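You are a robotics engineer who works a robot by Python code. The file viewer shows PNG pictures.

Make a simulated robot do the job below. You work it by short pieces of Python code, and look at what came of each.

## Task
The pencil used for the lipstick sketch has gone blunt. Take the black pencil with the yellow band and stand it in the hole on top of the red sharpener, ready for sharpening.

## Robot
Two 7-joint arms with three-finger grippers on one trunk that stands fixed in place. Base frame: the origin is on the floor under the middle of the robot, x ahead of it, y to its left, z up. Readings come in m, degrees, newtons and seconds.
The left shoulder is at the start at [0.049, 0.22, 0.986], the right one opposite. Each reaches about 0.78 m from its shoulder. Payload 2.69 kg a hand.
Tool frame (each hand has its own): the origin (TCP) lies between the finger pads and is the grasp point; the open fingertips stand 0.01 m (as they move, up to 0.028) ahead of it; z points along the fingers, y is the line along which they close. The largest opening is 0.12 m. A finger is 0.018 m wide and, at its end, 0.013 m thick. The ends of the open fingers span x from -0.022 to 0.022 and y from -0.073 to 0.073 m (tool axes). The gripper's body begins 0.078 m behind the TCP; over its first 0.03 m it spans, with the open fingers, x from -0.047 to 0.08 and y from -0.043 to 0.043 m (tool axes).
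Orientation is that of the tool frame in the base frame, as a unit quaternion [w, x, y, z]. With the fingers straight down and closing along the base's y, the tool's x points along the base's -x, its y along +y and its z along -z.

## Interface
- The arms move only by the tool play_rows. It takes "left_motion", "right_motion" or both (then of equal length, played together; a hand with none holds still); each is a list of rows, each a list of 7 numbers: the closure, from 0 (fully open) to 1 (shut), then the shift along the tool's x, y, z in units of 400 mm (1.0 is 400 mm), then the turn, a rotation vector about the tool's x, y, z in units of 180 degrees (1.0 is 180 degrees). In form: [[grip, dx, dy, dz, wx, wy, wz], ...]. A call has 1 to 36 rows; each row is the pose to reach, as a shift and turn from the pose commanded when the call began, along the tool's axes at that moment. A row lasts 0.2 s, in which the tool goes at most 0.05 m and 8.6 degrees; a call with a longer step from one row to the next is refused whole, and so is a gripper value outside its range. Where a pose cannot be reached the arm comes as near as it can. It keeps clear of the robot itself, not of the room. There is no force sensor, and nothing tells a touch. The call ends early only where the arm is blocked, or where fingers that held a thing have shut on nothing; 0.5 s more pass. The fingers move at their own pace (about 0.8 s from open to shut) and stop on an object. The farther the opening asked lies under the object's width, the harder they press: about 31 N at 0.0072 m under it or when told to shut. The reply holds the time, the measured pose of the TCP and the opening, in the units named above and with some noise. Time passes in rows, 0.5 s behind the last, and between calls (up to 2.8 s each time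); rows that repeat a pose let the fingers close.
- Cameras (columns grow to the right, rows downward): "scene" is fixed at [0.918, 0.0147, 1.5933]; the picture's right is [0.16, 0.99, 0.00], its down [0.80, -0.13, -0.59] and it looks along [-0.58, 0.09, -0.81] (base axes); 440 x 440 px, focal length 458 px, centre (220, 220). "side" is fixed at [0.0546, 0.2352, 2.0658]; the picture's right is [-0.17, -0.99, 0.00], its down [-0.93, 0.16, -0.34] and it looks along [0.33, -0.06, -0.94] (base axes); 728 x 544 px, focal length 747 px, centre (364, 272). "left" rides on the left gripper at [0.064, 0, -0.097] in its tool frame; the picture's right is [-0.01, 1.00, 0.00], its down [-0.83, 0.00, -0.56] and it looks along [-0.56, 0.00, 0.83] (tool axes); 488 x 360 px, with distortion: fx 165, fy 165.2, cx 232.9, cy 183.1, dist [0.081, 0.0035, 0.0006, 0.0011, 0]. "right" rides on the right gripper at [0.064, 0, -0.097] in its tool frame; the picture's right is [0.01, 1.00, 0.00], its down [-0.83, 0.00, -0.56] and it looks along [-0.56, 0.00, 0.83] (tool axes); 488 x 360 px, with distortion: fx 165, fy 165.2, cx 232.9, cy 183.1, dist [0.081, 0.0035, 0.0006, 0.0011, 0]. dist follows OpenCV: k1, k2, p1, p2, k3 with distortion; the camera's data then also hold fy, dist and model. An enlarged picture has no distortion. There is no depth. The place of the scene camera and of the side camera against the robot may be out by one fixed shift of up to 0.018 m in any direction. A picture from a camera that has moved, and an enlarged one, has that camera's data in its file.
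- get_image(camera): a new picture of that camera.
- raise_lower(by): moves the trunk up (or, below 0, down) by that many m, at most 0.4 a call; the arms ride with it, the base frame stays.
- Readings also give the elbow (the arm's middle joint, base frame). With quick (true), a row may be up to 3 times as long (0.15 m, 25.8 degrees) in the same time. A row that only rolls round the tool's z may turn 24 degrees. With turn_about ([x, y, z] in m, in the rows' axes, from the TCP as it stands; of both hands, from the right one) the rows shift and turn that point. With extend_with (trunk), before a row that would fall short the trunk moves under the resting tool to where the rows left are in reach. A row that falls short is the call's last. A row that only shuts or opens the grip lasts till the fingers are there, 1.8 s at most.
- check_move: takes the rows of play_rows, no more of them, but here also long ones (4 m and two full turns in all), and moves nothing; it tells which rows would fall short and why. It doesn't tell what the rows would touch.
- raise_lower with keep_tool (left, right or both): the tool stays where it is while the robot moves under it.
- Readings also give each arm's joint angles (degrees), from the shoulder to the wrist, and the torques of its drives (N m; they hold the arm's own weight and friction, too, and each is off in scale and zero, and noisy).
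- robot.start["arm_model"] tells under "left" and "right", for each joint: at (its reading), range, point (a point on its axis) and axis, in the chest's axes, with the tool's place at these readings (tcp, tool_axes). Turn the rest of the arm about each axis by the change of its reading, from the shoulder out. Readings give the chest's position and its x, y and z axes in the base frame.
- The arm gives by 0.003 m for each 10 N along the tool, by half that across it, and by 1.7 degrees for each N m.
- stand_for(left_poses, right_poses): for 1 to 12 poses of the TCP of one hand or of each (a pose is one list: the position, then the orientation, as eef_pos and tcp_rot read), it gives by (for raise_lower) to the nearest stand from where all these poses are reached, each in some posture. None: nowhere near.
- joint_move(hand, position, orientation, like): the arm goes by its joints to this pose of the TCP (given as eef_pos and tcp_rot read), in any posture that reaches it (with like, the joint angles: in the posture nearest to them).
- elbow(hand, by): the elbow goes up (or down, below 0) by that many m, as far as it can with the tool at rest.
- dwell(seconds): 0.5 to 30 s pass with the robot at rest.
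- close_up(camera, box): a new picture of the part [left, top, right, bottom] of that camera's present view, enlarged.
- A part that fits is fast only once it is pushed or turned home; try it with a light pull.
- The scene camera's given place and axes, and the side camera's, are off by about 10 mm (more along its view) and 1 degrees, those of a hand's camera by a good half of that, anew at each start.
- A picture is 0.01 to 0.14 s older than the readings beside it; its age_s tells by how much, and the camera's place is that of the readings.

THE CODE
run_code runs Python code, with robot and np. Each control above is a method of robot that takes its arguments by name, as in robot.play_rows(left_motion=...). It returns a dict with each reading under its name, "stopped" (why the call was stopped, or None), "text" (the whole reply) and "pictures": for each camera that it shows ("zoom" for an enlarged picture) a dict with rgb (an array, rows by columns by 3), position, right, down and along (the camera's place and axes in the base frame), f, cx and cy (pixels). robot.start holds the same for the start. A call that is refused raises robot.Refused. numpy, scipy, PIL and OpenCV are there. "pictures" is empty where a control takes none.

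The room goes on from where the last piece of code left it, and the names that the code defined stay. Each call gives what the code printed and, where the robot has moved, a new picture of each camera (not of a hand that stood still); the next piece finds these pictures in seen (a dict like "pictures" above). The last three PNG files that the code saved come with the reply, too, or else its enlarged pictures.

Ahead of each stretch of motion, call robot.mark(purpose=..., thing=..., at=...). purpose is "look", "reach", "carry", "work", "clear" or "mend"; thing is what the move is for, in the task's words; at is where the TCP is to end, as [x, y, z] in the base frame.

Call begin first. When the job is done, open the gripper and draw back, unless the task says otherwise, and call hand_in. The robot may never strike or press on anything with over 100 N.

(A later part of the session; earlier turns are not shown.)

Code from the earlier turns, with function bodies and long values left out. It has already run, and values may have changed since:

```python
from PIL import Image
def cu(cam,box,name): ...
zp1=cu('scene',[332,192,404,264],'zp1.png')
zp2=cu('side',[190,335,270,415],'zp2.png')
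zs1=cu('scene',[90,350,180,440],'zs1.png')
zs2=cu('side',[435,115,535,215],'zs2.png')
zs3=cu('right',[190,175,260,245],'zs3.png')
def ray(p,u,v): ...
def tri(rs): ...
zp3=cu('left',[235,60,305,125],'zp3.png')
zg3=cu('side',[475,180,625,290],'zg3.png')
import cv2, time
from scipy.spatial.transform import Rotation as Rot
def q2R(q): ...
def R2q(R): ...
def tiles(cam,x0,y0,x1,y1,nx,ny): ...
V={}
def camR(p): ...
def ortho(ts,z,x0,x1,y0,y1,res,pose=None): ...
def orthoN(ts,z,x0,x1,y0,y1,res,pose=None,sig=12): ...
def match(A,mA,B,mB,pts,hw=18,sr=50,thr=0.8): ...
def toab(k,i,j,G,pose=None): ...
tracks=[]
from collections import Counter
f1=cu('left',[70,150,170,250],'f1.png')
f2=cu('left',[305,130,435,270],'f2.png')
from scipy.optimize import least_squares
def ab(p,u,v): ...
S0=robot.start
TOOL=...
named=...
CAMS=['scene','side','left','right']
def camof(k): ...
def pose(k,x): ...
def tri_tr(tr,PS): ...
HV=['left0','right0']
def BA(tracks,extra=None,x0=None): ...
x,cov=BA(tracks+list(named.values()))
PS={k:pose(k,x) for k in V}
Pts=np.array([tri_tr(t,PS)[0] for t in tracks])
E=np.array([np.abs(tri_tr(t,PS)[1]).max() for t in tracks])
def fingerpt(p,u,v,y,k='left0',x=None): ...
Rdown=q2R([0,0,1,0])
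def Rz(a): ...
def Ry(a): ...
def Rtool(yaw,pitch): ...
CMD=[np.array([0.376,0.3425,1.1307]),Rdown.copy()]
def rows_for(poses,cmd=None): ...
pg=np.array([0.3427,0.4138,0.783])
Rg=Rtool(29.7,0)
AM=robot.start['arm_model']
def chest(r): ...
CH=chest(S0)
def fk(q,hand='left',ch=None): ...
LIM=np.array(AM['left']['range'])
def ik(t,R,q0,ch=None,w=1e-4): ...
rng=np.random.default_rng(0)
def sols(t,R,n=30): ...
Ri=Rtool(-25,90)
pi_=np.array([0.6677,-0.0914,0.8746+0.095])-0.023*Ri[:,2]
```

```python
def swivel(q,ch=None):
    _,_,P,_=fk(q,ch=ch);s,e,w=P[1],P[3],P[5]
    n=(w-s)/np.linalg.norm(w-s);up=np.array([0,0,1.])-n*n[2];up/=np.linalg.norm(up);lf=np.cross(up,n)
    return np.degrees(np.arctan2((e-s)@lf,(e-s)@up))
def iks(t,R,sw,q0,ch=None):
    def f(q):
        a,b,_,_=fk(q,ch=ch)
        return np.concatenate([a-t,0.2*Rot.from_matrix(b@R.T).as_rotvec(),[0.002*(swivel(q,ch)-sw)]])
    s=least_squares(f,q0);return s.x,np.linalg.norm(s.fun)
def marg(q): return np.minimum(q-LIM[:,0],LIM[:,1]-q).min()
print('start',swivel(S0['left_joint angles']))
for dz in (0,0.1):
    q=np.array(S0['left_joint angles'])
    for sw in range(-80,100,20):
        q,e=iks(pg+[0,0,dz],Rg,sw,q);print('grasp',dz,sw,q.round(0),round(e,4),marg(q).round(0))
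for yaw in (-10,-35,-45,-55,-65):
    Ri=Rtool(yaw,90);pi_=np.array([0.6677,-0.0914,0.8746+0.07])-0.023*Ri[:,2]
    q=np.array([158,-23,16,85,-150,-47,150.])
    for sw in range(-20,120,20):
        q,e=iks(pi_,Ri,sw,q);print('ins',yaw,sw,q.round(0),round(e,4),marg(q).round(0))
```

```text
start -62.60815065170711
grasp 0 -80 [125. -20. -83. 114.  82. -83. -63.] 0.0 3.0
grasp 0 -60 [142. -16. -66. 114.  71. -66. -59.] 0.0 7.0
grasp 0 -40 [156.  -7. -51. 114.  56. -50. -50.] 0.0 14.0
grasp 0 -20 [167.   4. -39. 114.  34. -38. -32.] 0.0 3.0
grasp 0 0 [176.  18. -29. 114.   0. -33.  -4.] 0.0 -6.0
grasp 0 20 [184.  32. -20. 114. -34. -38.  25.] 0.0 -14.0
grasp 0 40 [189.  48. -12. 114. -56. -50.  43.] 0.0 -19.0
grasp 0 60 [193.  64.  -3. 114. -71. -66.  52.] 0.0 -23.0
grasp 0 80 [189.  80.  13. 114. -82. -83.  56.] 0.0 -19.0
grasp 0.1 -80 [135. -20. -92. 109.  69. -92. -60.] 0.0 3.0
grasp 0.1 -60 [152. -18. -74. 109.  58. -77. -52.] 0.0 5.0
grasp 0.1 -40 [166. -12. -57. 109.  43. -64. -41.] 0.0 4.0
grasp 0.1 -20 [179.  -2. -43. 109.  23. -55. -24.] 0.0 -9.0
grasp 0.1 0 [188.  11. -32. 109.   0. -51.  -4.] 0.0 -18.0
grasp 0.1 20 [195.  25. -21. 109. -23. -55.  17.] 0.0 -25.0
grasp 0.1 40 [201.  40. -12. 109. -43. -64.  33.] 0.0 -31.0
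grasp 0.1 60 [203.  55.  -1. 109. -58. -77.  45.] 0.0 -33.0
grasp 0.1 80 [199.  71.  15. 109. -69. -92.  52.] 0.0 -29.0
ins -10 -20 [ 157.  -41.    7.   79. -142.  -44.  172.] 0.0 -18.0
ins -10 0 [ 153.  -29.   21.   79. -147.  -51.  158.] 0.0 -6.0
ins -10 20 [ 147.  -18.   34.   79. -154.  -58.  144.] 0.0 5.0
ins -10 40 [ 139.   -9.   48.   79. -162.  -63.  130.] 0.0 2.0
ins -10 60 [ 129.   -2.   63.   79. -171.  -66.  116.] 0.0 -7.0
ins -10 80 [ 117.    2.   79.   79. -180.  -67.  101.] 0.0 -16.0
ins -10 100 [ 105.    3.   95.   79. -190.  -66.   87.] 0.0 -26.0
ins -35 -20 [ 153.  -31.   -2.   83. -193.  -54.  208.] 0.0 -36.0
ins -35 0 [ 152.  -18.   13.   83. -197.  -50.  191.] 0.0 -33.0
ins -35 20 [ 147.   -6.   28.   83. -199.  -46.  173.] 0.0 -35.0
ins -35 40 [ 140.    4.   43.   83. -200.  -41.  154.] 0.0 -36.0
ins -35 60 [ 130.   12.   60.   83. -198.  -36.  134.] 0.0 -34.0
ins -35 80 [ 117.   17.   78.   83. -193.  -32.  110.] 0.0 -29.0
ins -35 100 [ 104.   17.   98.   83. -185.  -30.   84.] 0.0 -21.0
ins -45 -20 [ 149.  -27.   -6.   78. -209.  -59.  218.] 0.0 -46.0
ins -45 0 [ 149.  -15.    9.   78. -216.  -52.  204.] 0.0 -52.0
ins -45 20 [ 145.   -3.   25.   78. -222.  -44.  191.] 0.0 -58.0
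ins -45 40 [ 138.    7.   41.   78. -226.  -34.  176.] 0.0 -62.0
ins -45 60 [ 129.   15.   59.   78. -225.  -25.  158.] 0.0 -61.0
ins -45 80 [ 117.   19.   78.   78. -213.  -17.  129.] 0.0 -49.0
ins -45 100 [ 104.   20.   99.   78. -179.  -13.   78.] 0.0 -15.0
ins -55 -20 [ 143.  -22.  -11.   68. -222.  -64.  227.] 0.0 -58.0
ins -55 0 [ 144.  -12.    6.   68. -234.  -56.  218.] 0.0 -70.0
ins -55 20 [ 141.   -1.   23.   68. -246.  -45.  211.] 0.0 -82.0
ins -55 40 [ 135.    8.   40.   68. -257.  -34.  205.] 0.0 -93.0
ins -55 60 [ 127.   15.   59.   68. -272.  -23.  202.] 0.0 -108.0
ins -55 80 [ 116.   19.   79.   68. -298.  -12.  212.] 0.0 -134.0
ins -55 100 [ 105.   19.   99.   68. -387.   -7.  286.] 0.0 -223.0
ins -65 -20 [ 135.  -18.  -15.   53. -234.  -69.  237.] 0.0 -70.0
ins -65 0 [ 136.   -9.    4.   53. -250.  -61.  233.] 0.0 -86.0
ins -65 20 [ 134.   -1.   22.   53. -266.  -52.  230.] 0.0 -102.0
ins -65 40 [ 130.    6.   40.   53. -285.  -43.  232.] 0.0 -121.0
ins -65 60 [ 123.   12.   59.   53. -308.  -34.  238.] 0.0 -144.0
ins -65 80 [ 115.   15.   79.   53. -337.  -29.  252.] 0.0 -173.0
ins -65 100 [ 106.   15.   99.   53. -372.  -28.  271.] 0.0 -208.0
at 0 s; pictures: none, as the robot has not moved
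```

```python
hole=np.array([0.6677,-0.0914,0.8746])
def bez(P,s):
    P=[np.array(p,float) for p in P]
    while len(P)>1: P=[(1-s)*a+s*b for a,b in zip(P[:-1],P[1:])]
    return P[0]
def carry(p0,yaw0,yaw1,hz,n=20):
    R1=Rtool(yaw1,90);p1=hole+[0,0,hz]-0.023*R1[:,2]
    out=[]
    for s in np.linspace(0,1,n+1)[1:]:
        t=bez([p0,p0+[0.12,-0.08,0.05],p1+[-0.03,0.2,0.0],p1],s)
        out.append((1,t,Rtool(yaw0+(yaw1-yaw0)*bez([0,0.5,0.9,1],s),90*bez([0,0.3,0.7,1],s))))
    return out
for yaw in (-50,-55,-60,-65):
    c=carry(pg+[0,0,0.05],29.7,yaw,0.105)
    ps=[(0.7,pg+[0,0,0.08],Rg),(0.7,pg,Rg),(1,pg+[0,0,0.05],Rg)]+c+[(1,c[-1][1]-[0,0,0.075],c[-1][2])]
    r=robot.check_move(left_motion=rows_for(ps));print(yaw,r['text'])
print(r.keys())
q=np.array([142,-16,-66,114,71,-66,-59.])
c=carry(pg+[0,0,0.05],29.7,-58,0.105)
for g,t,R in c:
    best=[]
    for sw in range(-70,50,10):
        qq,e=iks(t,R,sw,q);best.append((marg(qq),sw,qq))
    m,sw,q=max(best,key=lambda b:b[0]);print(t.round(3),round(m),sw,q.round(0),[b[1] for b in best if b[0]>0])
```

```text
-50 left hand would fall short: row 9, 10, 11, 12, 13, 14, 15, 16, 17, 18, 19, 20, 21, 22, 23, 24 (row 9: joint 1, 2 at its end (1 is at the shoulder); short by 0.017 m and 4.0 degrees; another posture of the arm reaches the last pose; with extend_with the robot looks for a place from which the rows are in reach)
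-55 left hand would fall short: row 10, 11, 12, 13, 14, 15, 16, 17 (row 10: joint 1, 2 at its end (1 is at the shoulder); short by 0.033 m and 7.0 degrees; another posture of the arm reaches the last pose; with extend_with the robot looks for a place from which the rows are in reach)
-60 left hand would fall short: row 10, 11, 12 (row 10: joint 1, 2 at its end (1 is at the shoulder); short by 0.012 m and 2.0 degrees; another posture of the arm reaches the last pose; with extend_with the robot looks for a place from which the rows are in reach)
-65 every row is in reach
dict_keys(['stopped', 'text', 'every row is in reach', 'pictures'])
[0.361 0.401 0.841] 7 -40 [163. -13. -53. 114.  52. -55. -51.] [-60, -50, -40, -30]
[0.38  0.386 0.849] 5 -40 [165. -16. -51. 115.  56. -53. -57.] [-50, -40]
[0.399 0.37  0.858] 3 -40 [167. -18. -49. 116.  60. -52. -63.] [-50, -40]
[0.418 0.352 0.867] 1 -40 [169. -20. -47. 116.  65. -51. -70.] [-40]
[0.438 0.332 0.877] 0 -40 [170. -21. -45. 117.  71. -52. -77.] []
[0.458 0.311 0.887] -1 -40 [171. -23. -43. 116.  76. -52. -83.] []
[0.477 0.289 0.896] -1 -40 [171. -23. -42. 116.  82. -54. -90.] []
[0.496 0.266 0.906] -1 -40 [171. -24. -40. 114.  87. -56. -95.] []
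[0.515 0.241 0.916] -1 -40 [ 171.  -24.  -39.  113.   92.  -58. -100.] []
[0.533 0.216 0.925] -2 -40 [ 170.  -25.  -38.  111.   97.  -61. -104.] []
[0.55  0.19  0.934] -2 -40 [ 169.  -25.  -36.  108.  102.  -64. -107.] []
[0.567 0.162 0.942] -1 -30 [ 171.  -19.  -27.  105.  102.  -58. -112.] []
[0.583 0.135 0.95 ] 1 -30 [ 169.  -19.  -26.  101.  107.  -61. -115.] [-30, 40]
[0.597 0.106 0.957] 5 40 [ 165.   30.   27.   97.   54.  -11. -106.] [-30, -20, 20, 30, 40]
[0.611 0.077 0.964] 10 40 [ 160.   27.   30.   93.   68.  -15. -121.] [-30, -20, -10, 0, 10, 20, 30, 40]
[0.623 0.048 0.969] 15 40 [ 155.   24.   33.   88.   76.  -19. -129.] [-30, -20, -10, 0, 10, 20, 30, 40]
[0.634 0.018 0.974] 19 40 [ 151.   21.   35.   83.   81.  -23. -134.] [-30, -20, -10, 0, 10, 20, 30, 40]
[ 0.643 -0.012  0.977] 23 40 [ 147.   17.   38.   78.   85.  -27. -138.] [-30, -20, -10, 0, 10, 20, 30, 40]
[ 0.65  -0.042  0.979] 28 40 [ 142.   13.   39.   72.   88.  -30. -140.] [-20, -10, 0, 10, 20, 30, 40]
[ 0.656 -0.072  0.98 ] 30 40 [ 138.    8.   41.   65.   91.  -34. -142.] [-20, -10, 0, 10, 20, 30, 40]
at 0 s; pictures: scene, side
```

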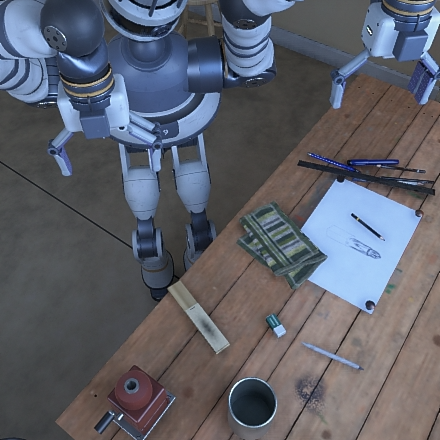

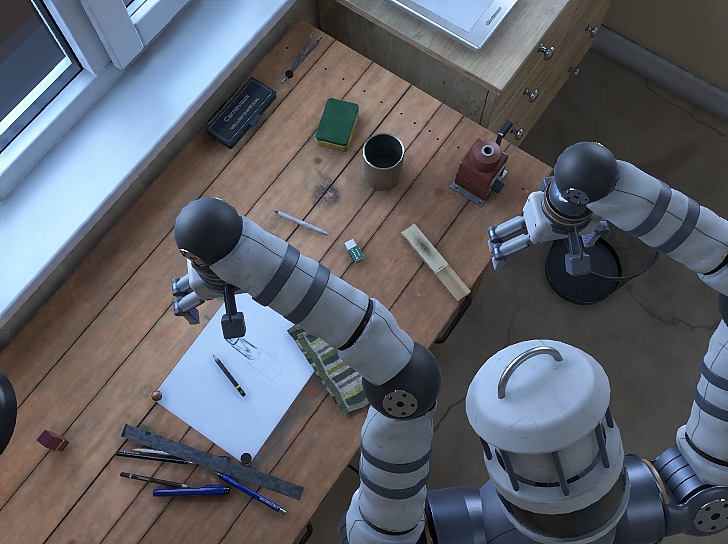

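```python
def ease(n,a=0.3):
    # trapezoid speed profile
    u=(np.arange(n*50)+0.5)/(n*50);v=np.minimum(1,np.minimum(u,1-u)/a);s=np.cumsum(v)/v.sum()
    return s[49::50]
def play(ps,check=True):
    rows=rows_for(ps)
    if check:
        c=robot.check_move(left_motion=rows)
        if 'every row is in reach' not in c['text']:
            print('NOT MOVED',c['text']);return None
    r=robot.play_rows(left_motion=rows)
    CMD[0]=np.array(ps[-1][1]);CMD[1]=ps[-1][2].copy()
    print(r['text']);print('cmd',CMD[0],np.array(R2q(CMD[1])))
    return r
p0=CMD[0].copy();p1=np.array([0.3427,0.4138,0.838])
ps=[(0.75*min(1,s*1.15),bez([p0,p1+[0,0,0.1],p1],s),Rtool(29.7*s,0)) for s in ease(12)]
print(np.linalg.norm(np.diff([p0]+[p[1] for p in ps],axis=0),axis=1))
robot.mark(purpose='reach',thing='black pencil with the yellow band',at=list(map(float,p1)))
r1=play(ps)
```

```text
[0.0069 0.0202 0.0324 0.0417 0.0408 0.0376 0.0345 0.0315 0.0272 0.0182
 0.0103 0.0033]
time_s: 2.8
left_eef_pos: [0.3445, 0.4159, 0.8375]
left_tcp_rot: [-0.001, -0.256, 0.967, 0.0]
left_width: 0.0299
left_joint angles: [148.1, -16.8, -69.7, 111.7, 62.7, -71.1, -54.8]
left_joint torques: [10.07, -1.45, -5.27, -2.44, 0.06, 0.06, 0.02]
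left_elbow: [0.2921, 0.1601, 1.1358]
right_eef_pos: [0.3993, -0.0738, 1.0769]
right_tcp_rot: [0.001, 0.0, 1.0, -0.001]
right_width: 0.12
right_joint angles: [164.2, 15.2, 77.4, 69.7, 134.3, 107.5, -123.9]
right_joint torques: [11.24, 1.87, 2.51, -4.79, -0.11, 0.14, 0.11]
right_elbow: [0.2406, -0.2722, 1.1977]
left joints allow a turn about the tool's z of: [130.0, -230.0]
trunk travel left (down, up): [-0.356, 0.082]
chest position: [0.0306, 0.0008, 0.9924]
chest axes: [[0.9059, 0.0, -0.4236], [0.0, 1.0, -0.0001], [0.4236, 0.0001, 0.9059]]
cmd [0.3427 0.4138 0.838 ] [ 0.     -0.2563  0.9666  0.    ]
at 3 s; pictures: scene, left, side
```

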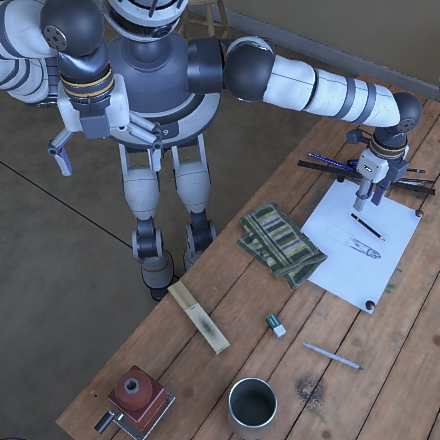

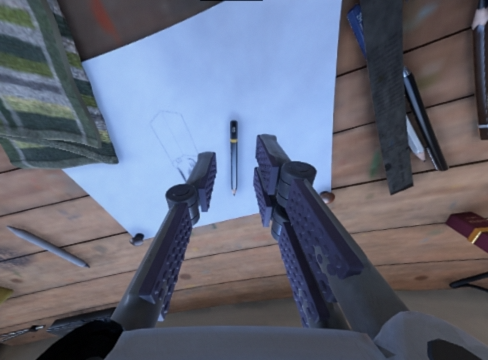

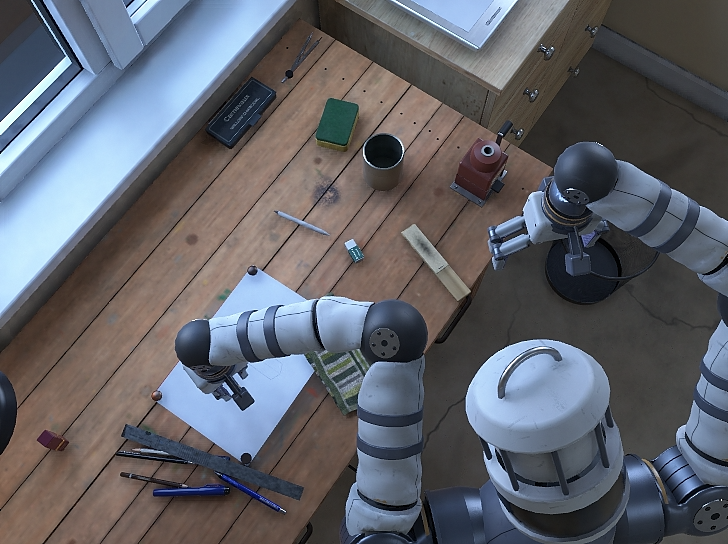

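```python
print({a:b for a,b in seen['left'].items() if a!='rgb'})
print({a:b for a,b in r1['pictures'].get('left',{}).items() if a!='rgb'})
V['left1']=tiles('left',0,0,488,300,4,4);HV.append('left1')
TOOL['left1']=(np.array(r1['left_eef_pos']),q2R(r1['left_tcp_rot']))
h1=cu('left',[170,110,300,205],'h1.png')
s1=cu('scene',[330,175,403,248],'s1.png')
d1=cu('side',[180,340,290,422],'d1.png')
```

```text
{'position': array([0.2882, 0.3846, 0.9353]), 'right': array([-0.4905,  0.8714, -0.    ]), 'down': array([0.7244, 0.4078, 0.5559]), 'along': array([ 0.4845,  0.2727, -0.8312]), 'f': 165.0, 'cx': 232.9, 'cy': 183.1, 'fy': 165.2, 'dist': array([0.081 , 0.0035, 0.0006, 0.0011, 0.    ]), 'model': 'radial', 'age_s': 0.027}
{}
h1.png (360, 488, 3) {'position': array([0.2882, 0.3846, 0.9353]), 'right': array([-0.4905,  0.8714, -0.    ]), 'down': array([0.7244, 0.4078, 0.5559]), 'along': array([ 0.4845,  0.2727, -0.8312]), 'f': 627.9, 'cx': 236.5, 'cy': 275.0, 'age_s': 0.027}
s1.png (440, 440, 3) {'position': array([0.918 , 0.0147, 1.5933]), 'right': array([0.1616, 0.9869, 0.    ]), 'down': array([ 0.7992, -0.1308, -0.5867]), 'along': array([-0.579 ,  0.0948, -0.8098]), 'f': 2761.9, 'cx': -663.0, 'cy': 271.2, 'age_s': 0.039}
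d1.png (544, 728, 3) {'position': array([0.0546, 0.2352, 2.0658]), 'right': array([-0.1692, -0.9856,  0.    ]), 'down': array([-0.9286,  0.1594, -0.3351]), 'along': array([ 0.3302, -0.0567, -0.9422]), 'f': 4945.9, 'cx': 1217.7, 'cy': -449.4, 'age_s': 0.047}
at 3 s; pictures: h1.png, s1.png, d1.png
```

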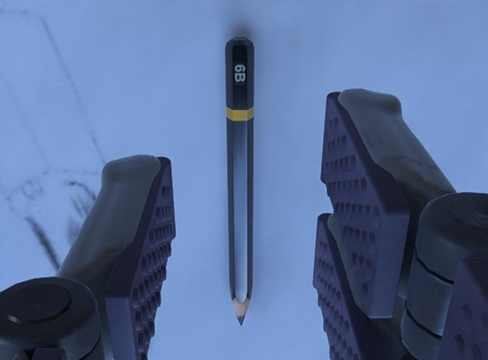

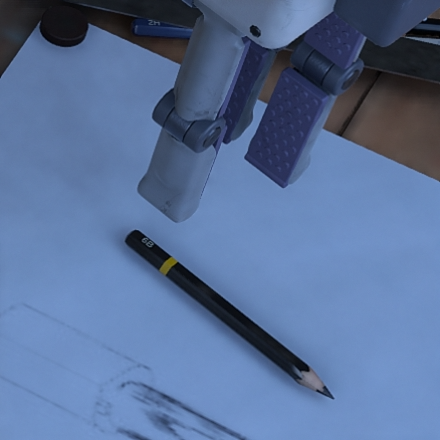

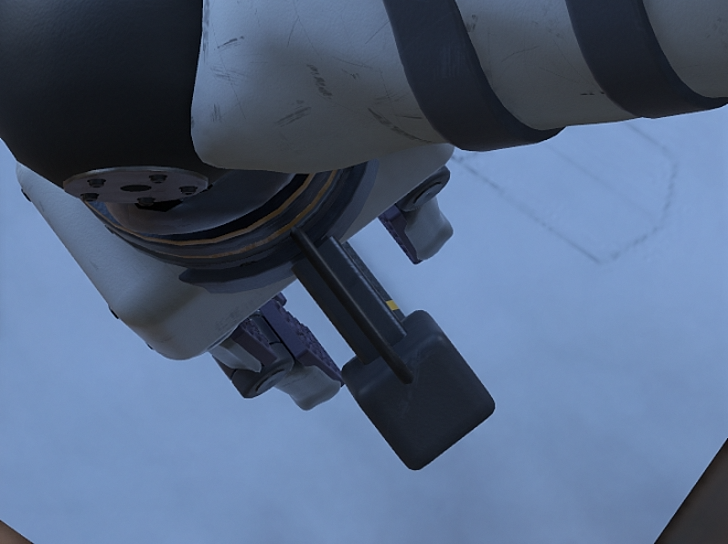

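```python
def mk_tracks(G,ref,others,PS,n=500,hw=18,sr=20,thr=0.8,md=18):
    NN={k:orthoN(V[k],*G,pose=PS[k]) for k in [ref]+others}
    A,mA=NN[ref]
    mk=cv2.erode(mA.astype(np.uint8),np.ones((2*hw+3,2*hw+3),np.uint8))
    pts=cv2.goodFeaturesToTrack(A,n,0.002,md,mask=mk,blockSize=11)[:,0]
    ms={k:match(A,mA,*NN[k],pts,hw=hw,sr=sr,thr=thr) for k in others}
    out=[]
    for m,(j,i) in enumerate(pts):
        tr={k:toab(k,ms[k][m][0],ms[k][m][1],G,PS[k]) for k in ms if m in ms[k]}
        if tr:
            tr[ref]=toab(ref,int(i),int(j),G,PS[ref]);out.append(tr)
    print(Counter(tuple(sorted(t)) for t in out))
    return out
PS={k:pose(k,x) for k in V}
tr1=mk_tracks((0.755,0.15,0.7,0.15,0.7,0.0005),'left1',['scene','side','left0','right0'],PS)
tr0=mk_tracks((0.755,0.1,1.0,-0.25,0.8,0.0006),'scene',['side','left0','right0'],PS,n=800,sr=15)
tr0b=mk_tracks((0.755,0.6,1.0,-0.25,0.8,0.0006),'side',['left0','right0'],PS,n=300,sr=15)
named['tip']['left1']=ab(h1,241,326.5);named['band']['left1']=ab(h1,240,115)
def up(p,box,k,name):
    im=Image.fromarray(p['rgb']).crop(box);im=im.resize((im.width*k,im.height*k),Image.BICUBIC)
    a=(255*(np.array(im)/255.)**0.65).astype(np.uint8);Image.fromarray(a).save(name)
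up(h1,(140,70,380,300),4,'u1.png');up(s1,(110,120,330,290),4,'u2.png');up(d1,(260,190,480,420),4,'u3.png')
alltr=tr0+tr0b+tr1+[named[k] for k in ('hole','tip','band')]
x,cov=BA(alltr,x0=x)
PS={k:pose(k,x) for k in V}
def report():
    sd=np.sqrt(np.diag(cov))
    for i,c in enumerate(CAMS+HV): print(c,x[6*i:6*i+3],np.degrees(x[6*i+3:6*i+6]),'sd',sd[6*i:6*i+3],np.degrees(sd[6*i+3:6*i+6]))
    for n,t in named.items():
        X,e=tri_tr(t,PS);print(n,X,np.abs(e).max().round(2))
report()
for T in (tr0,tr0b,tr1):
    Pts=np.array([tri_tr(t,PS)[0] for t in T]);E=np.array([np.abs(tri_tr(t,PS)[1]).max() for t in T])
    print(np.percentile(E,[25,50,75,90]),np.percentile(Pts[E<2,2],[5,25,50,75,95]))
print(Pts[np.linalg.norm(Pts[:,:2]-[0.39,0.41],axis=1)<0.075])
```

```text
Counter({('left0', 'left1', 'side'): 33, ('left0', 'left1'): 28, ('left0', 'left1', 'scene', 'side'): 10, ('left0', 'left1', 'right0', 'scene'): 8, ('left0', 'left1', 'scene'): 4, ('left0', 'left1', 'right0'): 3, ('left1', 'scene'): 3, ('left1', 'right0'): 3, ('left0', 'left1', 'right0', 'scene', 'side'): 3, ('left1', 'side'): 2, ('left1', 'right0', 'scene'): 1})
Counter({('left0', 'right0', 'scene'): 53, ('left0', 'scene', 'side'): 29, ('left0', 'right0', 'scene', 'side'): 22, ('right0', 'scene'): 18, ('left0', 'scene'): 13, ('scene', 'side'): 12, ('right0', 'scene', 'side'): 9})
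Counter({('left0', 'side'): 16, ('left0', 'right0', 'side'): 14, ('right0', 'side'): 11})
scene [-0.0034 -0.0121  0.0145] [ 0.7134 -0.2849  0.2049] sd [0.004  0.004  0.0029] [0.2007 0.2161 0.2218]
side [0.0043 0.0003 0.0062] [ 0.1899 -0.4184 -0.025 ] sd [0.004  0.0043 0.003 ] [0.1894 0.19   0.2476]
left [-0.0013  0.0016  0.0006] [-0.1362 -0.1569 -0.03  ] sd [0.0018 0.0024 0.0024] [0.1864 0.1919 0.2426]
right [ 0.004  -0.0012 -0.0013] [-0.0932  0.2829  0.0011] sd [0.002  0.0024 0.0028] [0.1955 0.2073 0.2465]
left0 [0. 0. 0.] [-0.0089  0.0057 -0.0012] sd [0.0003 0.0003 0.0003] [0.0884 0.0816 0.0752]
right0 [-0.  0.  0.] [-0.0046  0.014   0.0001] sd [0.0003 0.0003 0.0003] [0.098  0.098  0.0983]
left1 [-0. -0. -0.] [ 0.0021 -0.0135 -0.0003] sd [0.0003 0.0003 0.0003] [0.0898 0.082  0.0755]
hole [ 0.6651 -0.0882  0.8777] 0.51
tip [0.4089 0.4522 0.7641] 0.8
band [0.3428 0.4141 0.7647] 1.8
end [0.3259 0.4051 0.763 ] 1.42
[0.2063 0.4902 1.0969 1.9032] [0.758  0.7597 0.7636 0.7666 0.7682]
[0.0852 0.1931 0.416  1.5301] [0.7593 0.7598 0.7602 0.7634 0.7664]
[0.2803 0.5321 0.9634 1.5871] [0.7586 0.7618 0.7654 0.7676 0.7687]
[[0.331  0.4076 0.7715]
 [0.3433 0.411  0.7649]
 [0.4064 0.4504 0.7645]
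 [0.4081 0.3747 0.7599]
 [0.3962 0.3716 0.76  ]
 [0.3235 0.4142 0.7682]
 [0.3386 0.4235 0.7655]
 [0.3273 0.3981 0.7628]]
at 3 s; pictures: u1.png, u2.png, u3.png
```

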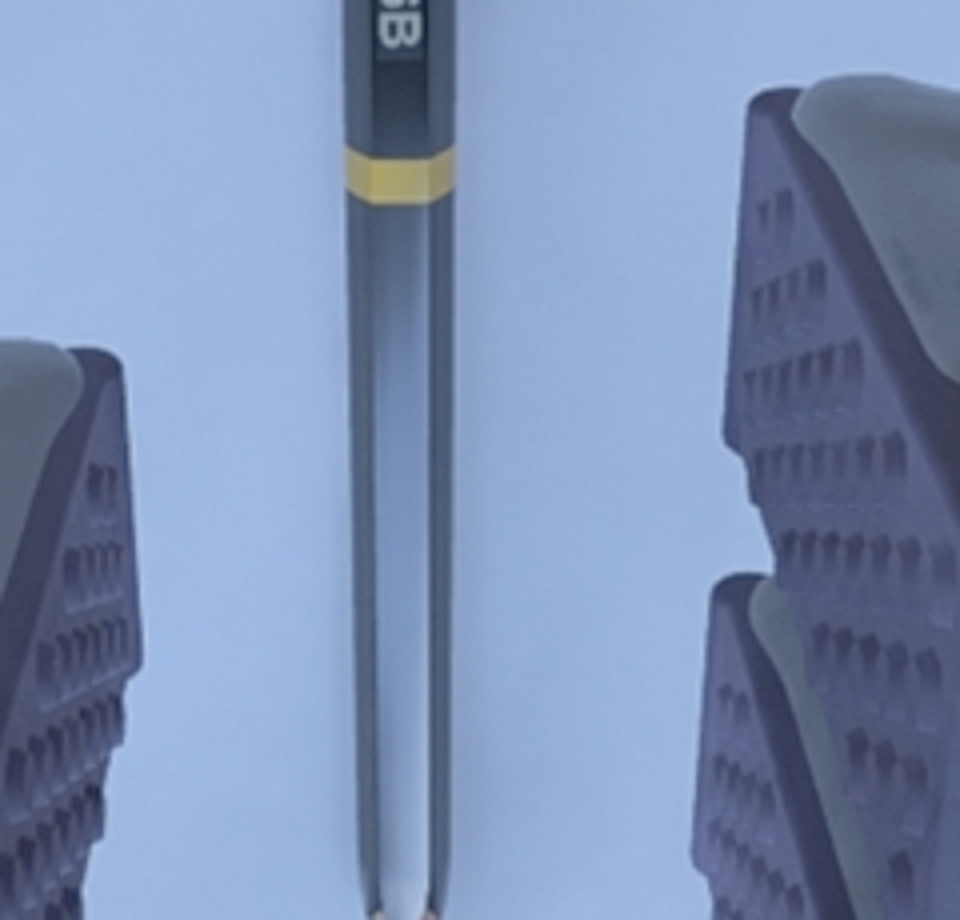

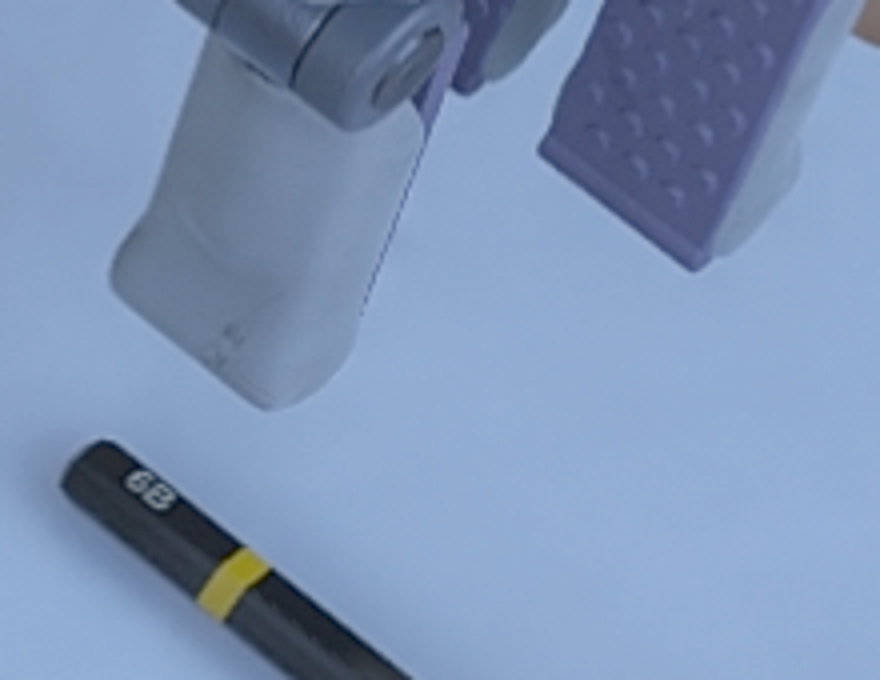

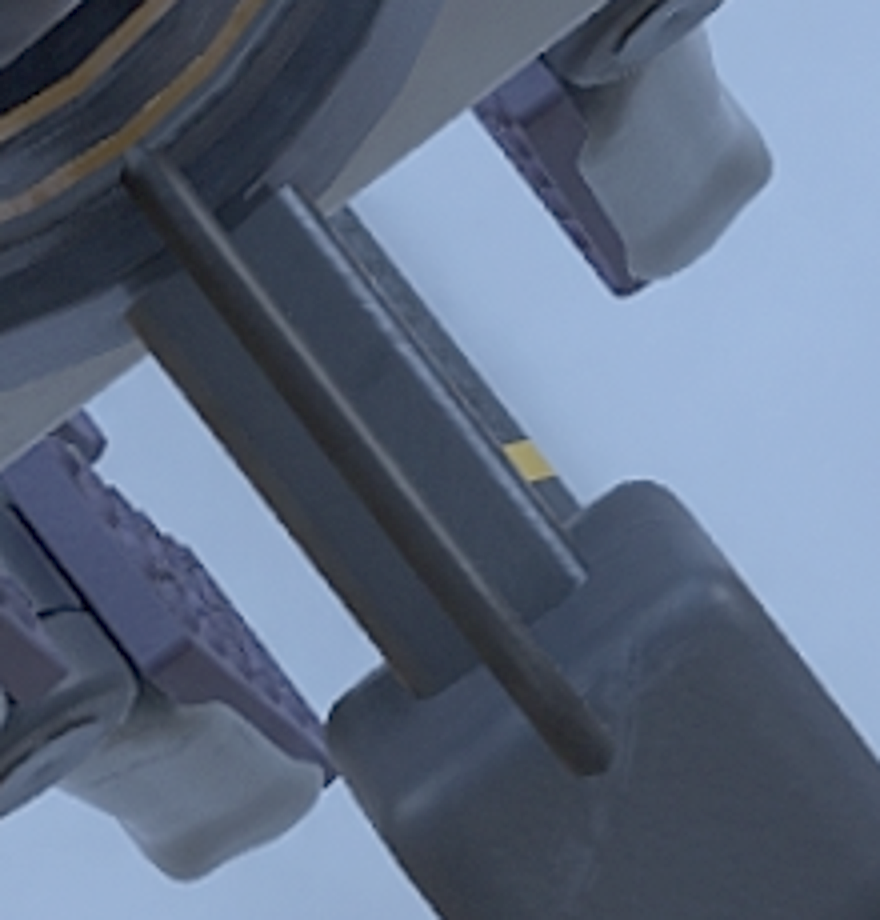

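```python
U1=lambda u,v: ab(h1,140+u/4,70+v/4)
U2=lambda u,v: ab(s1,110+u/4,120+v/4)
U3=lambda u,v: ab(d1,260+u/4,190+v/4)
fing=[{'left1':U1(716,584),'scene':U2(541,152)},{'left1':U1(696,862),'scene':U2(695,268)},{'left1':U1(727,440),'scene':U2(466,93)},{'left1':U1(118,356),'side':U3(620,293)},{'left1':U1(753,97),'side':U3(337,778)}]
t,R=CMD
print('cam in tool (cmd)',(V['left1'][0]['position']-t)@R,(R.T@camR(V['left1'][0])).T)
for f in fing:
    X,e=tri_tr(f,PS);print(X,(X-t)@R,np.abs(e).max())
for n in ('tip','band','end'): print(n,(tri_tr(named[n],PS)[0]-t)@R)
def onz(k,a,z):
    o,Rc=PS[k];d=Rc@np.append(a,1);return o+d*(z-o[2])/d[2]
for uv in [(346,150),(456,150),(360,850),(450,850)]: print((onz('left1',U1(*uv),0.764)-t)@R)
print([fingerpt(f1,*uv,-0.061,x=x) for uv in [(319,52),(344,131)]],[fingerpt(f2,*uv,0.061,x=x) for uv in [(174,36),(151,100),(141,128),(125,179)]])
g1=cu('scene',[335,115,435,215],'g1.png')
g2=cu('left',[100,130,390,345],'g2.png')
```

```text
cam in tool (cmd) [ 0.0618  0.0016 -0.0973] [[-0.0057  1.      0.    ]
 [-0.8312 -0.0047 -0.5559]
 [-0.5559 -0.0032  0.8312]]
[0.3375 0.4304 0.8184] [-0.0037  0.017   0.0196] 0.24840270645470047
[0.3527 0.439  0.8189] [-0.0212  0.017   0.0191] 0.030627027419092484
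[0.3301 0.4261 0.8188] [0.0048 0.017  0.0192] 0.054178518096074386
[0.3421 0.3974 0.8167] [ 0.0086 -0.0139  0.0213] 0.6289571709016077
[0.3164 0.4199 0.8102] [0.0198 0.0183 0.0278] 1.263807832056082
tip [-0.0765  0.0005  0.0739]
band [-0.0003  0.0002  0.0733]
end [0.0189 0.0007 0.075 ]
[ 0.0012 -0.0033  0.074 ]
[0.0012 0.0043 0.074 ]
[-0.0582 -0.0031  0.074 ]
[-0.0582  0.0044  0.074 ]
[array([ 0.0099, -0.061 ,  0.0026]), array([-0.0077, -0.061 ,  0.0021])] [array([0.0238, 0.061 , 0.0023]), array([0.0063, 0.061 , 0.0026]), array([-0.0025,  0.061 ,  0.0028]), array([-0.0198,  0.061 ,  0.0021])]
g1.png (440, 440, 3) {'position': array([0.918 , 0.0147, 1.5933]), 'right': array([0.1616, 0.9869, 0.    ]), 'down': array([ 0.7992, -0.1308, -0.5867]), 'along': array([-0.579 ,  0.0948, -0.8098]), 'f': 2016.2, 'cx': -506.0, 'cy': 462.0, 'age_s': 0.039}
g2.png (360, 488, 3) {'position': array([0.2882, 0.3846, 0.9353]), 'right': array([-0.4905,  0.8714, -0.    ]), 'down': array([0.7244, 0.4078, 0.5559]), 'along': array([ 0.4845,  0.2727, -0.8312]), 'f': 291.8, 'cx': 226.3, 'cy': 92.8, 'age_s': 0.027}
at 3 s; pictures: g1.png, g2.png
```

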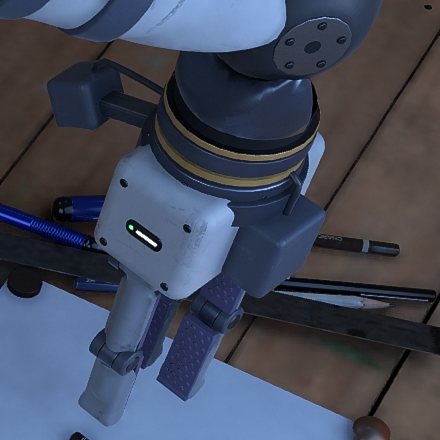

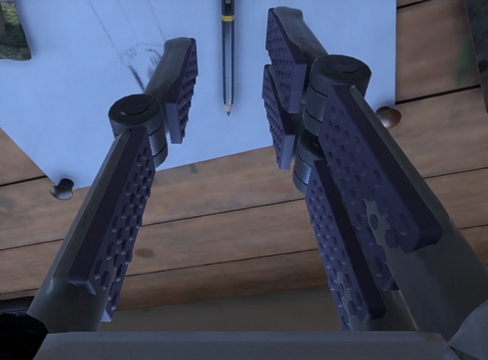

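```python
w1=cu('scene',[362,75,440,153],'w1.png')
w2=cu('side',[150,300,270,390],'w2.png')
w3=cu('side',[335,288,455,378],'w3.png')
def proj(p,k,X):
    o,Rc=PS[k];c=(X-o)@Rc;return np.array([c[0]/c[2]*p['f']+p['cx'],c[1]/c[2]*p['f']+p['cy']])
tt,RR,P,A=fk(r1['left_joint angles'],ch=chest(r1));print(tt,P,A)
off=np.array(r1['left_eef_pos'])-tt
def draw(p,k,lines,name,pts=()):
    im=(255*(p['rgb']/255.)**0.65).astype(np.uint8).copy()
    for a,b in lines:
        cv2.line(im,tuple(np.round((proj(p,k,a)-0.5)*16).astype(int)),tuple(np.round((proj(p,k,b)-0.5)*16).astype(int)),(255,0,0),1,cv2.LINE_AA,4)
    for a in pts: cv2.circle(im,tuple(np.round((proj(p,k,a)-0.5)*16).astype(int)),40,(0,255,0),1,cv2.LINE_AA,4)
    Image.fromarray(im).save(name)
L=[(P[5]+off-0.045*A[5],P[5]+off+0.045*A[5]),(P[3]-0.06*A[3],P[3]+0.06*A[3]),(P[5]+off,tt+off)]
for p,k,n in ((w1,'scene','w1.png'),(w2,'side','w2.png'),(w3,'side','w3.png')): draw(p,k,L,n,[P[5]+off,P[3]])
```

```text
w1.png (440, 440, 3) {'position': array([0.918 , 0.0147, 1.5933]), 'right': array([0.1616, 0.9869, 0.    ]), 'down': array([ 0.7992, -0.1308, -0.5867]), 'along': array([-0.579 ,  0.0948, -0.8098]), 'f': 2584.9, 'cx': -801.0, 'cy': 817.9, 'age_s': 0.039}
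w2.png (544, 728, 3) {'position': array([0.0546, 0.2352, 2.0658]), 'right': array([-0.1692, -0.9856,  0.    ]), 'down': array([-0.9286,  0.1594, -0.3351]), 'along': array([ 0.3302, -0.0567, -0.9422]), 'f': 4517.1, 'cx': 1294.8, 'cy': -169.2, 'age_s': 0.047}
w3.png (544, 728, 3) {'position': array([0.0546, 0.2352, 2.0658]), 'right': array([-0.1692, -0.9856,  0.    ]), 'down': array([-0.9286,  0.1594, -0.3351]), 'along': array([ 0.3302, -0.0567, -0.9422]), 'f': 4517.1, 'cx': 176.6, 'cy': -96.7, 'age_s': 0.047}
[0.3434 0.4167 0.8361] [[0.0487 0.155  0.9839]
 [0.0487 0.221  0.9839]
 [0.1189 0.1957 1.0295]
 [0.2942 0.1623 1.1318]
 [0.3275 0.2451 1.116 ]
 [0.344  0.4171 1.0564]
 [0.3438 0.417  1.0014]] [[ 0.     -1.      0.0001]
 [-0.5452  0.0001  0.8384]
 [-0.8026  0.289  -0.522 ]
 [-0.4272  0.3321  0.841 ]
 [-0.09   -0.9411  0.3259]
 [ 0.9954 -0.0959 -0.0019]
 [ 0.002   0.0019  1.    ]]
at 3 s; pictures: w1.png, w2.png, w3.png
```

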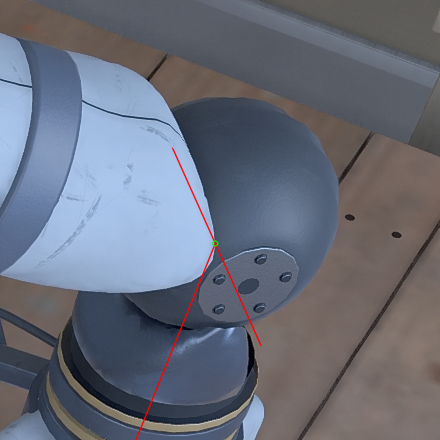

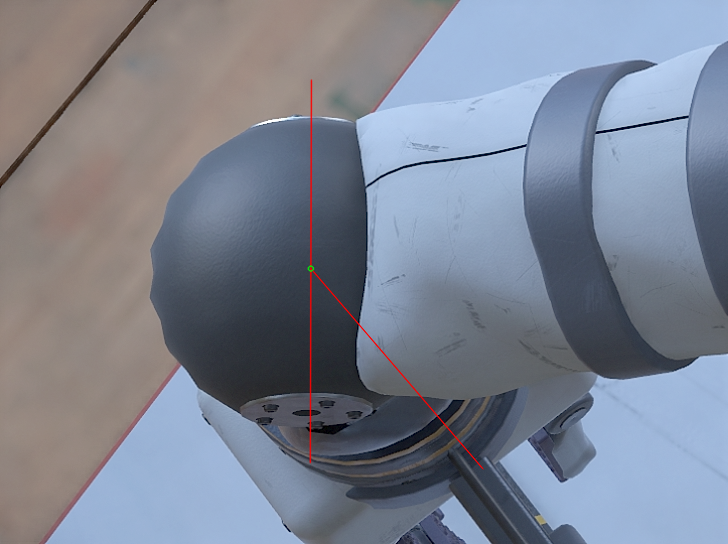

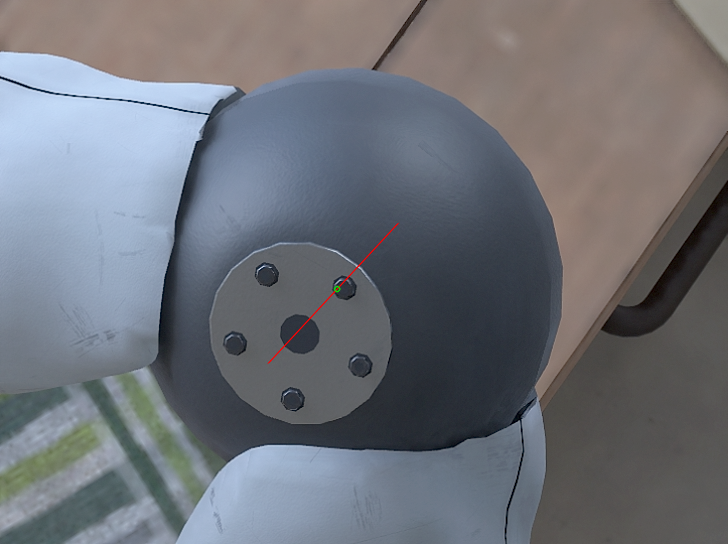

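```python
def toolpose(k):
    # tool pose implied by the hand camera's given place (nominal mount)
    p=V[k][0];R=camR(p)@MOUNT.T;return np.array(p['position'])-R@MPOS,R
MOUNT=Rot.from_matrix([TOOL[k][1].T@camR(V[k][0]) for k in ('left0','left1')]).mean().as_matrix()
MPOS=np.array([0.064,0,-0.0973])
print(toolpose('left0')[0],toolpose('left1')[0],toolpose('left1')[1])
known=[('left1',U1(716,584),[-0.0044,0.0155,0.0274]),('left1',U1(696,862),[-0.0216,0.0155,0.0274]),('left1',U1(727,440),[0.0044,0.0155,0.0274]),
       ('left1',U1(118,356),[0.0086,-0.0155,0.0274]),('left1',U1(753,97),[0.0216,0.0155,0.0274]),('left1',U1(141,665),[-0.0086,-0.0155,0.0274])]
known+=[('left0',ab(f1,319,52),[0.0086,-0.0605,0.0096]),('left0',ab(f1,344,131),[-0.0086,-0.0605,0.0096])]
known+=[('left0',ab(f2,*uv),[xx,0.0605,0.0096]) for uv,xx in zip([(174,36),(151,100),(141,128),(125,179)],[0.0216,0.0044,-0.0044,-0.0216])]
ok,rv,tv=cv2.solvePnP(np.array([k[2] for k in known]),np.array([k[1] for k in known]),np.eye(3),None,Rot.from_matrix(MOUNT.T).as_rotvec(),-MOUNT.T@MPOS,True)
Rm=Rot.from_rotvec(rv.ravel()).as_matrix().T;pm=-Rm@tv.ravel()
print('PnP mount',pm,np.degrees(Rot.from_matrix(MOUNT.T@Rm).as_rotvec()))
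for k in known:
    c=(np.array(k[2])-pm)@Rm;print(((c[:2]/c[2]-k[1])*c[2]*1000).round(2),end=' ')
_,_,PR,AR=fk(S0['right_joint angles'],'right')
caps=[('scene',ab(w1,248.5,287),P[5]+off,A[5]),('side',ab(w2,306.5,413),P[5]+off,A[5]),('side',ab(w3,300,334),np.array(r1['left_elbow'])*0.5+0.5*P[3],A[3]),('side',ab(zg3,491,88),PR[5],AR[5])]
def extra(x,PS):
    r=[]
    for k,a,Xt in known:
        t,R=TP[k];Rn=camR(V[k][0]);o=np.array(V[k][0]['position'])+Rn@x[12:15];Rc=Rn@Rot.from_rotvec(x[15:18]).as_matrix()
        c=(t+R@Xt-o)@Rc;r+=list((c[:2]/c[2]-a)*c[2]/0.0005)
    for k,a,p,ax in caps:
        o,Rc=PS[k];d=Rc@np.append(a,1);n=np.cross(d,ax);n/=np.linalg.norm(n);r.append((p-o)@n/0.0015)
    return np.array(r)
TP={k:toolpose(k) for k in ('left0','left1')}
print();print(extra(x,PS)[-4:])
alltr=tr0+tr0b+tr1+[named[k] for k in ('hole','tip')]+fing[:4]
x,cov=BA(alltr,extra,x0=x);PS={k:pose(k,x) for k in V};report();print(extra(x,PS))
t,R=TP['left1']
for f in fing[:4]:
    X,e=tri_tr(f,PS);print(X,(X-t)@R,np.abs(e).max())
for n in ('tip','band','end'): print(n,(tri_tr(named[n],PS)[0]-t)@R)
for T in (tr0,tr1):
    Pts=np.array([tri_tr(q,PS)[0] for q in T]);print(Pts[np.linalg.norm(Pts[:,:2]-[0.42,0.39],axis=1)<0.05])
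```

```text
[0.3762 0.3426 1.1307] [0.3438 0.4162 0.838 ] [[-0.8695 -0.494  -0.0005]
 [-0.494   0.8695  0.0003]
 [ 0.0003  0.0005 -1.    ]]
PnP mount [ 0.0603 -0.0016 -0.0895] [-0.3503 -0.0798  0.2221]
[0.08 0.33] [ 0.09 -0.32] [ 0.1  -0.07] [-0.11  0.54] [0.05 0.41] [-0.18 -0.12] [-0.18  0.01] [ 0.02 -0.44] [-0.1  -0.02] [ 0.15 -0.09] [0.2  0.07] [-0.09 -0.36] 
[ 2.2793  0.5781 -0.325   0.7295]
scene [-0.0051 -0.0046  0.0196] [ 0.8134 -0.1344  0.2807] sd [0.0021 0.0026 0.0015] [0.15   0.1235 0.1639]
side [ 0.0049 -0.0002  0.0133] [ 0.1064 -0.4647  0.1518] sd [0.0027 0.0025 0.0017] [0.1182 0.1379 0.139 ]
left [-0.0014 -0.0006  0.0083] [-0.0781 -0.1509  0.1623] sd [0.0004 0.0003 0.0004] [0.1334 0.1444 0.1278]
right [ 0.0038 -0.0047  0.0063] [-0.0151  0.2719  0.1725] sd [0.0011 0.0012 0.0012] [0.144  0.1708 0.157 ]
left0 [-0.      0.0001  0.0001] [0.0009 0.021  0.0014] sd [0.0003 0.0003 0.0003] [0.0821 0.0738 0.0698]
right0 [-0.  0. -0.] [-0.0007  0.0134  0.0085] sd [0.0003 0.0003 0.0003] [0.0978 0.0979 0.0978]
left1 [ 0.     -0.0001 -0.    ] [ 0.0039 -0.0282 -0.0049] sd [0.0003 0.0003 0.0003] [0.0877 0.0785 0.0732]
hole [ 0.6664 -0.0888  0.8686] 0.44
tip [0.4112 0.4531 0.7562] 0.84
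band [0.3449 0.4151 0.7568] 1.85
end [0.3279 0.4061 0.7551] 1.41
[ 0.1458  0.7652  0.1709 -0.4906  0.1726 -0.0526 -0.1153  1.1166  0.0475
  0.9217 -0.287  -0.1829 -0.0745 -0.2013  0.2436 -1.0912 -0.4593 -0.0684
  0.1436 -0.1751  0.2765  0.1651 -0.2398 -0.6152 -0.1587 -0.0117 -0.4991
  0.0969]
[0.3396 0.4314 0.8106] [-0.0039  0.0152  0.0274] 0.11331777450756399
[0.3549 0.44   0.8111] [-0.0214  0.0152  0.0268] 0.15781973009650715
[0.3322 0.4272 0.811 ] [0.0046 0.0152 0.027 ] 0.08394319147673558
[0.3442 0.3984 0.8089] [ 0.0085 -0.0157  0.0291] 0.4506888123428117
tip [-0.0768 -0.0013  0.0818]
band [-0.0004 -0.0015  0.0812]
end [ 0.0188 -0.0011  0.0829]
[[0.442  0.4199 0.752 ]
 [0.4354 0.4056 0.7519]
 [0.4223 0.4164 0.7519]
 [0.4075 0.3922 0.7517]
 [0.3942 0.3915 0.7517]
 [0.4097 0.3759 0.7517]
 [0.4265 0.3955 0.7519]
 [0.4307 0.4246 0.752 ]
 [0.4036 0.4362 0.7569]
 [0.3997 0.3723 0.7517]
 [0.4093 0.4029 0.7518]]
[[0.4101 0.3755 0.7518]
 [0.3982 0.3725 0.7519]]
at 3 s; pictures: none, as the robot has not moved
```

```python
p0=CMD[0].copy();R=CMD[1].copy()
p1=p0+R@np.array([0,-0.0013,0.0577])
ps=[(0.75+0.08*s,bez([p0,p1+[0,0,0.029],p1],s),R) for s in ease(5,0.4)]+[(1,p1,R)]
robot.mark(purpose='reach',thing='black pencil with the yellow band',at=list(map(float,p1)))
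r2=play(ps)
h2=cu('left',[170,110,300,275],'h2.png')
s2=cu('scene',[330,180,403,253],'s2.png')
```

```text
time_s: 5.3
left_eef_pos: [0.3452, 0.414, 0.7815]
left_tcp_rot: [0.001, -0.256, 0.967, 0.002]
left_width: 0.0076
left_joint angles: [142.4, -15.6, -64.8, 113.8, 70.8, -64.8, -58.3]
left_joint torques: [10.64, -1.24, -5.14, -1.56, -0.05, 0.09, 0.03]
left_elbow: [0.3103, 0.1705, 1.1058]
right_eef_pos: [0.3993, -0.0739, 1.0769]
right_tcp_rot: [0.001, 0.0, 1.0, -0.001]
right_width: 0.12
right_joint angles: [164.1, 15.2, 77.4, 69.7, 134.3, 107.4, -123.9]
right_joint torques: [11.38, 2.35, 2.44, -4.79, -0.12, 0.14, 0.12]
right_elbow: [0.2406, -0.2722, 1.1977]
left joints allow a turn about the tool's z of: [140.0, -230.0]
trunk travel left (down, up): [-0.356, 0.082]
chest position: [0.0304, 0.0006, 0.9927]
chest axes: [[0.9062, 0.0, -0.4229], [0.0, 1.0, 0.0001], [0.4229, -0.0001, 0.9062]]
cmd [0.3433 0.4127 0.7803] [ 0.     -0.2563  0.9666  0.    ]
h2.png (360, 488, 3) {'position': array([0.2899, 0.3814, 0.8789]), 'right': array([-0.4907,  0.8713,  0.0026]), 'down': array([0.7246, 0.4064, 0.5566]), 'along': array([ 0.484 ,  0.275 , -0.8307]), 'f': 367.4, 'cx': 239.6, 'cy': 160.1, 'age_s': 0.037}
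s2.png (440, 440, 3) {'position': array([0.918 , 0.0147, 1.5933]), 'right': array([0.1616, 0.9869, 0.    ]), 'down': array([ 0.7992, -0.1308, -0.5867]), 'along': array([-0.579 ,  0.0948, -0.8098]), 'f': 2761.9, 'cx': -663.0, 'cy': 241.1, 'age_s': 0.049}
at 5 s; pictures: scene, left, side, h2.png, s2.png
```

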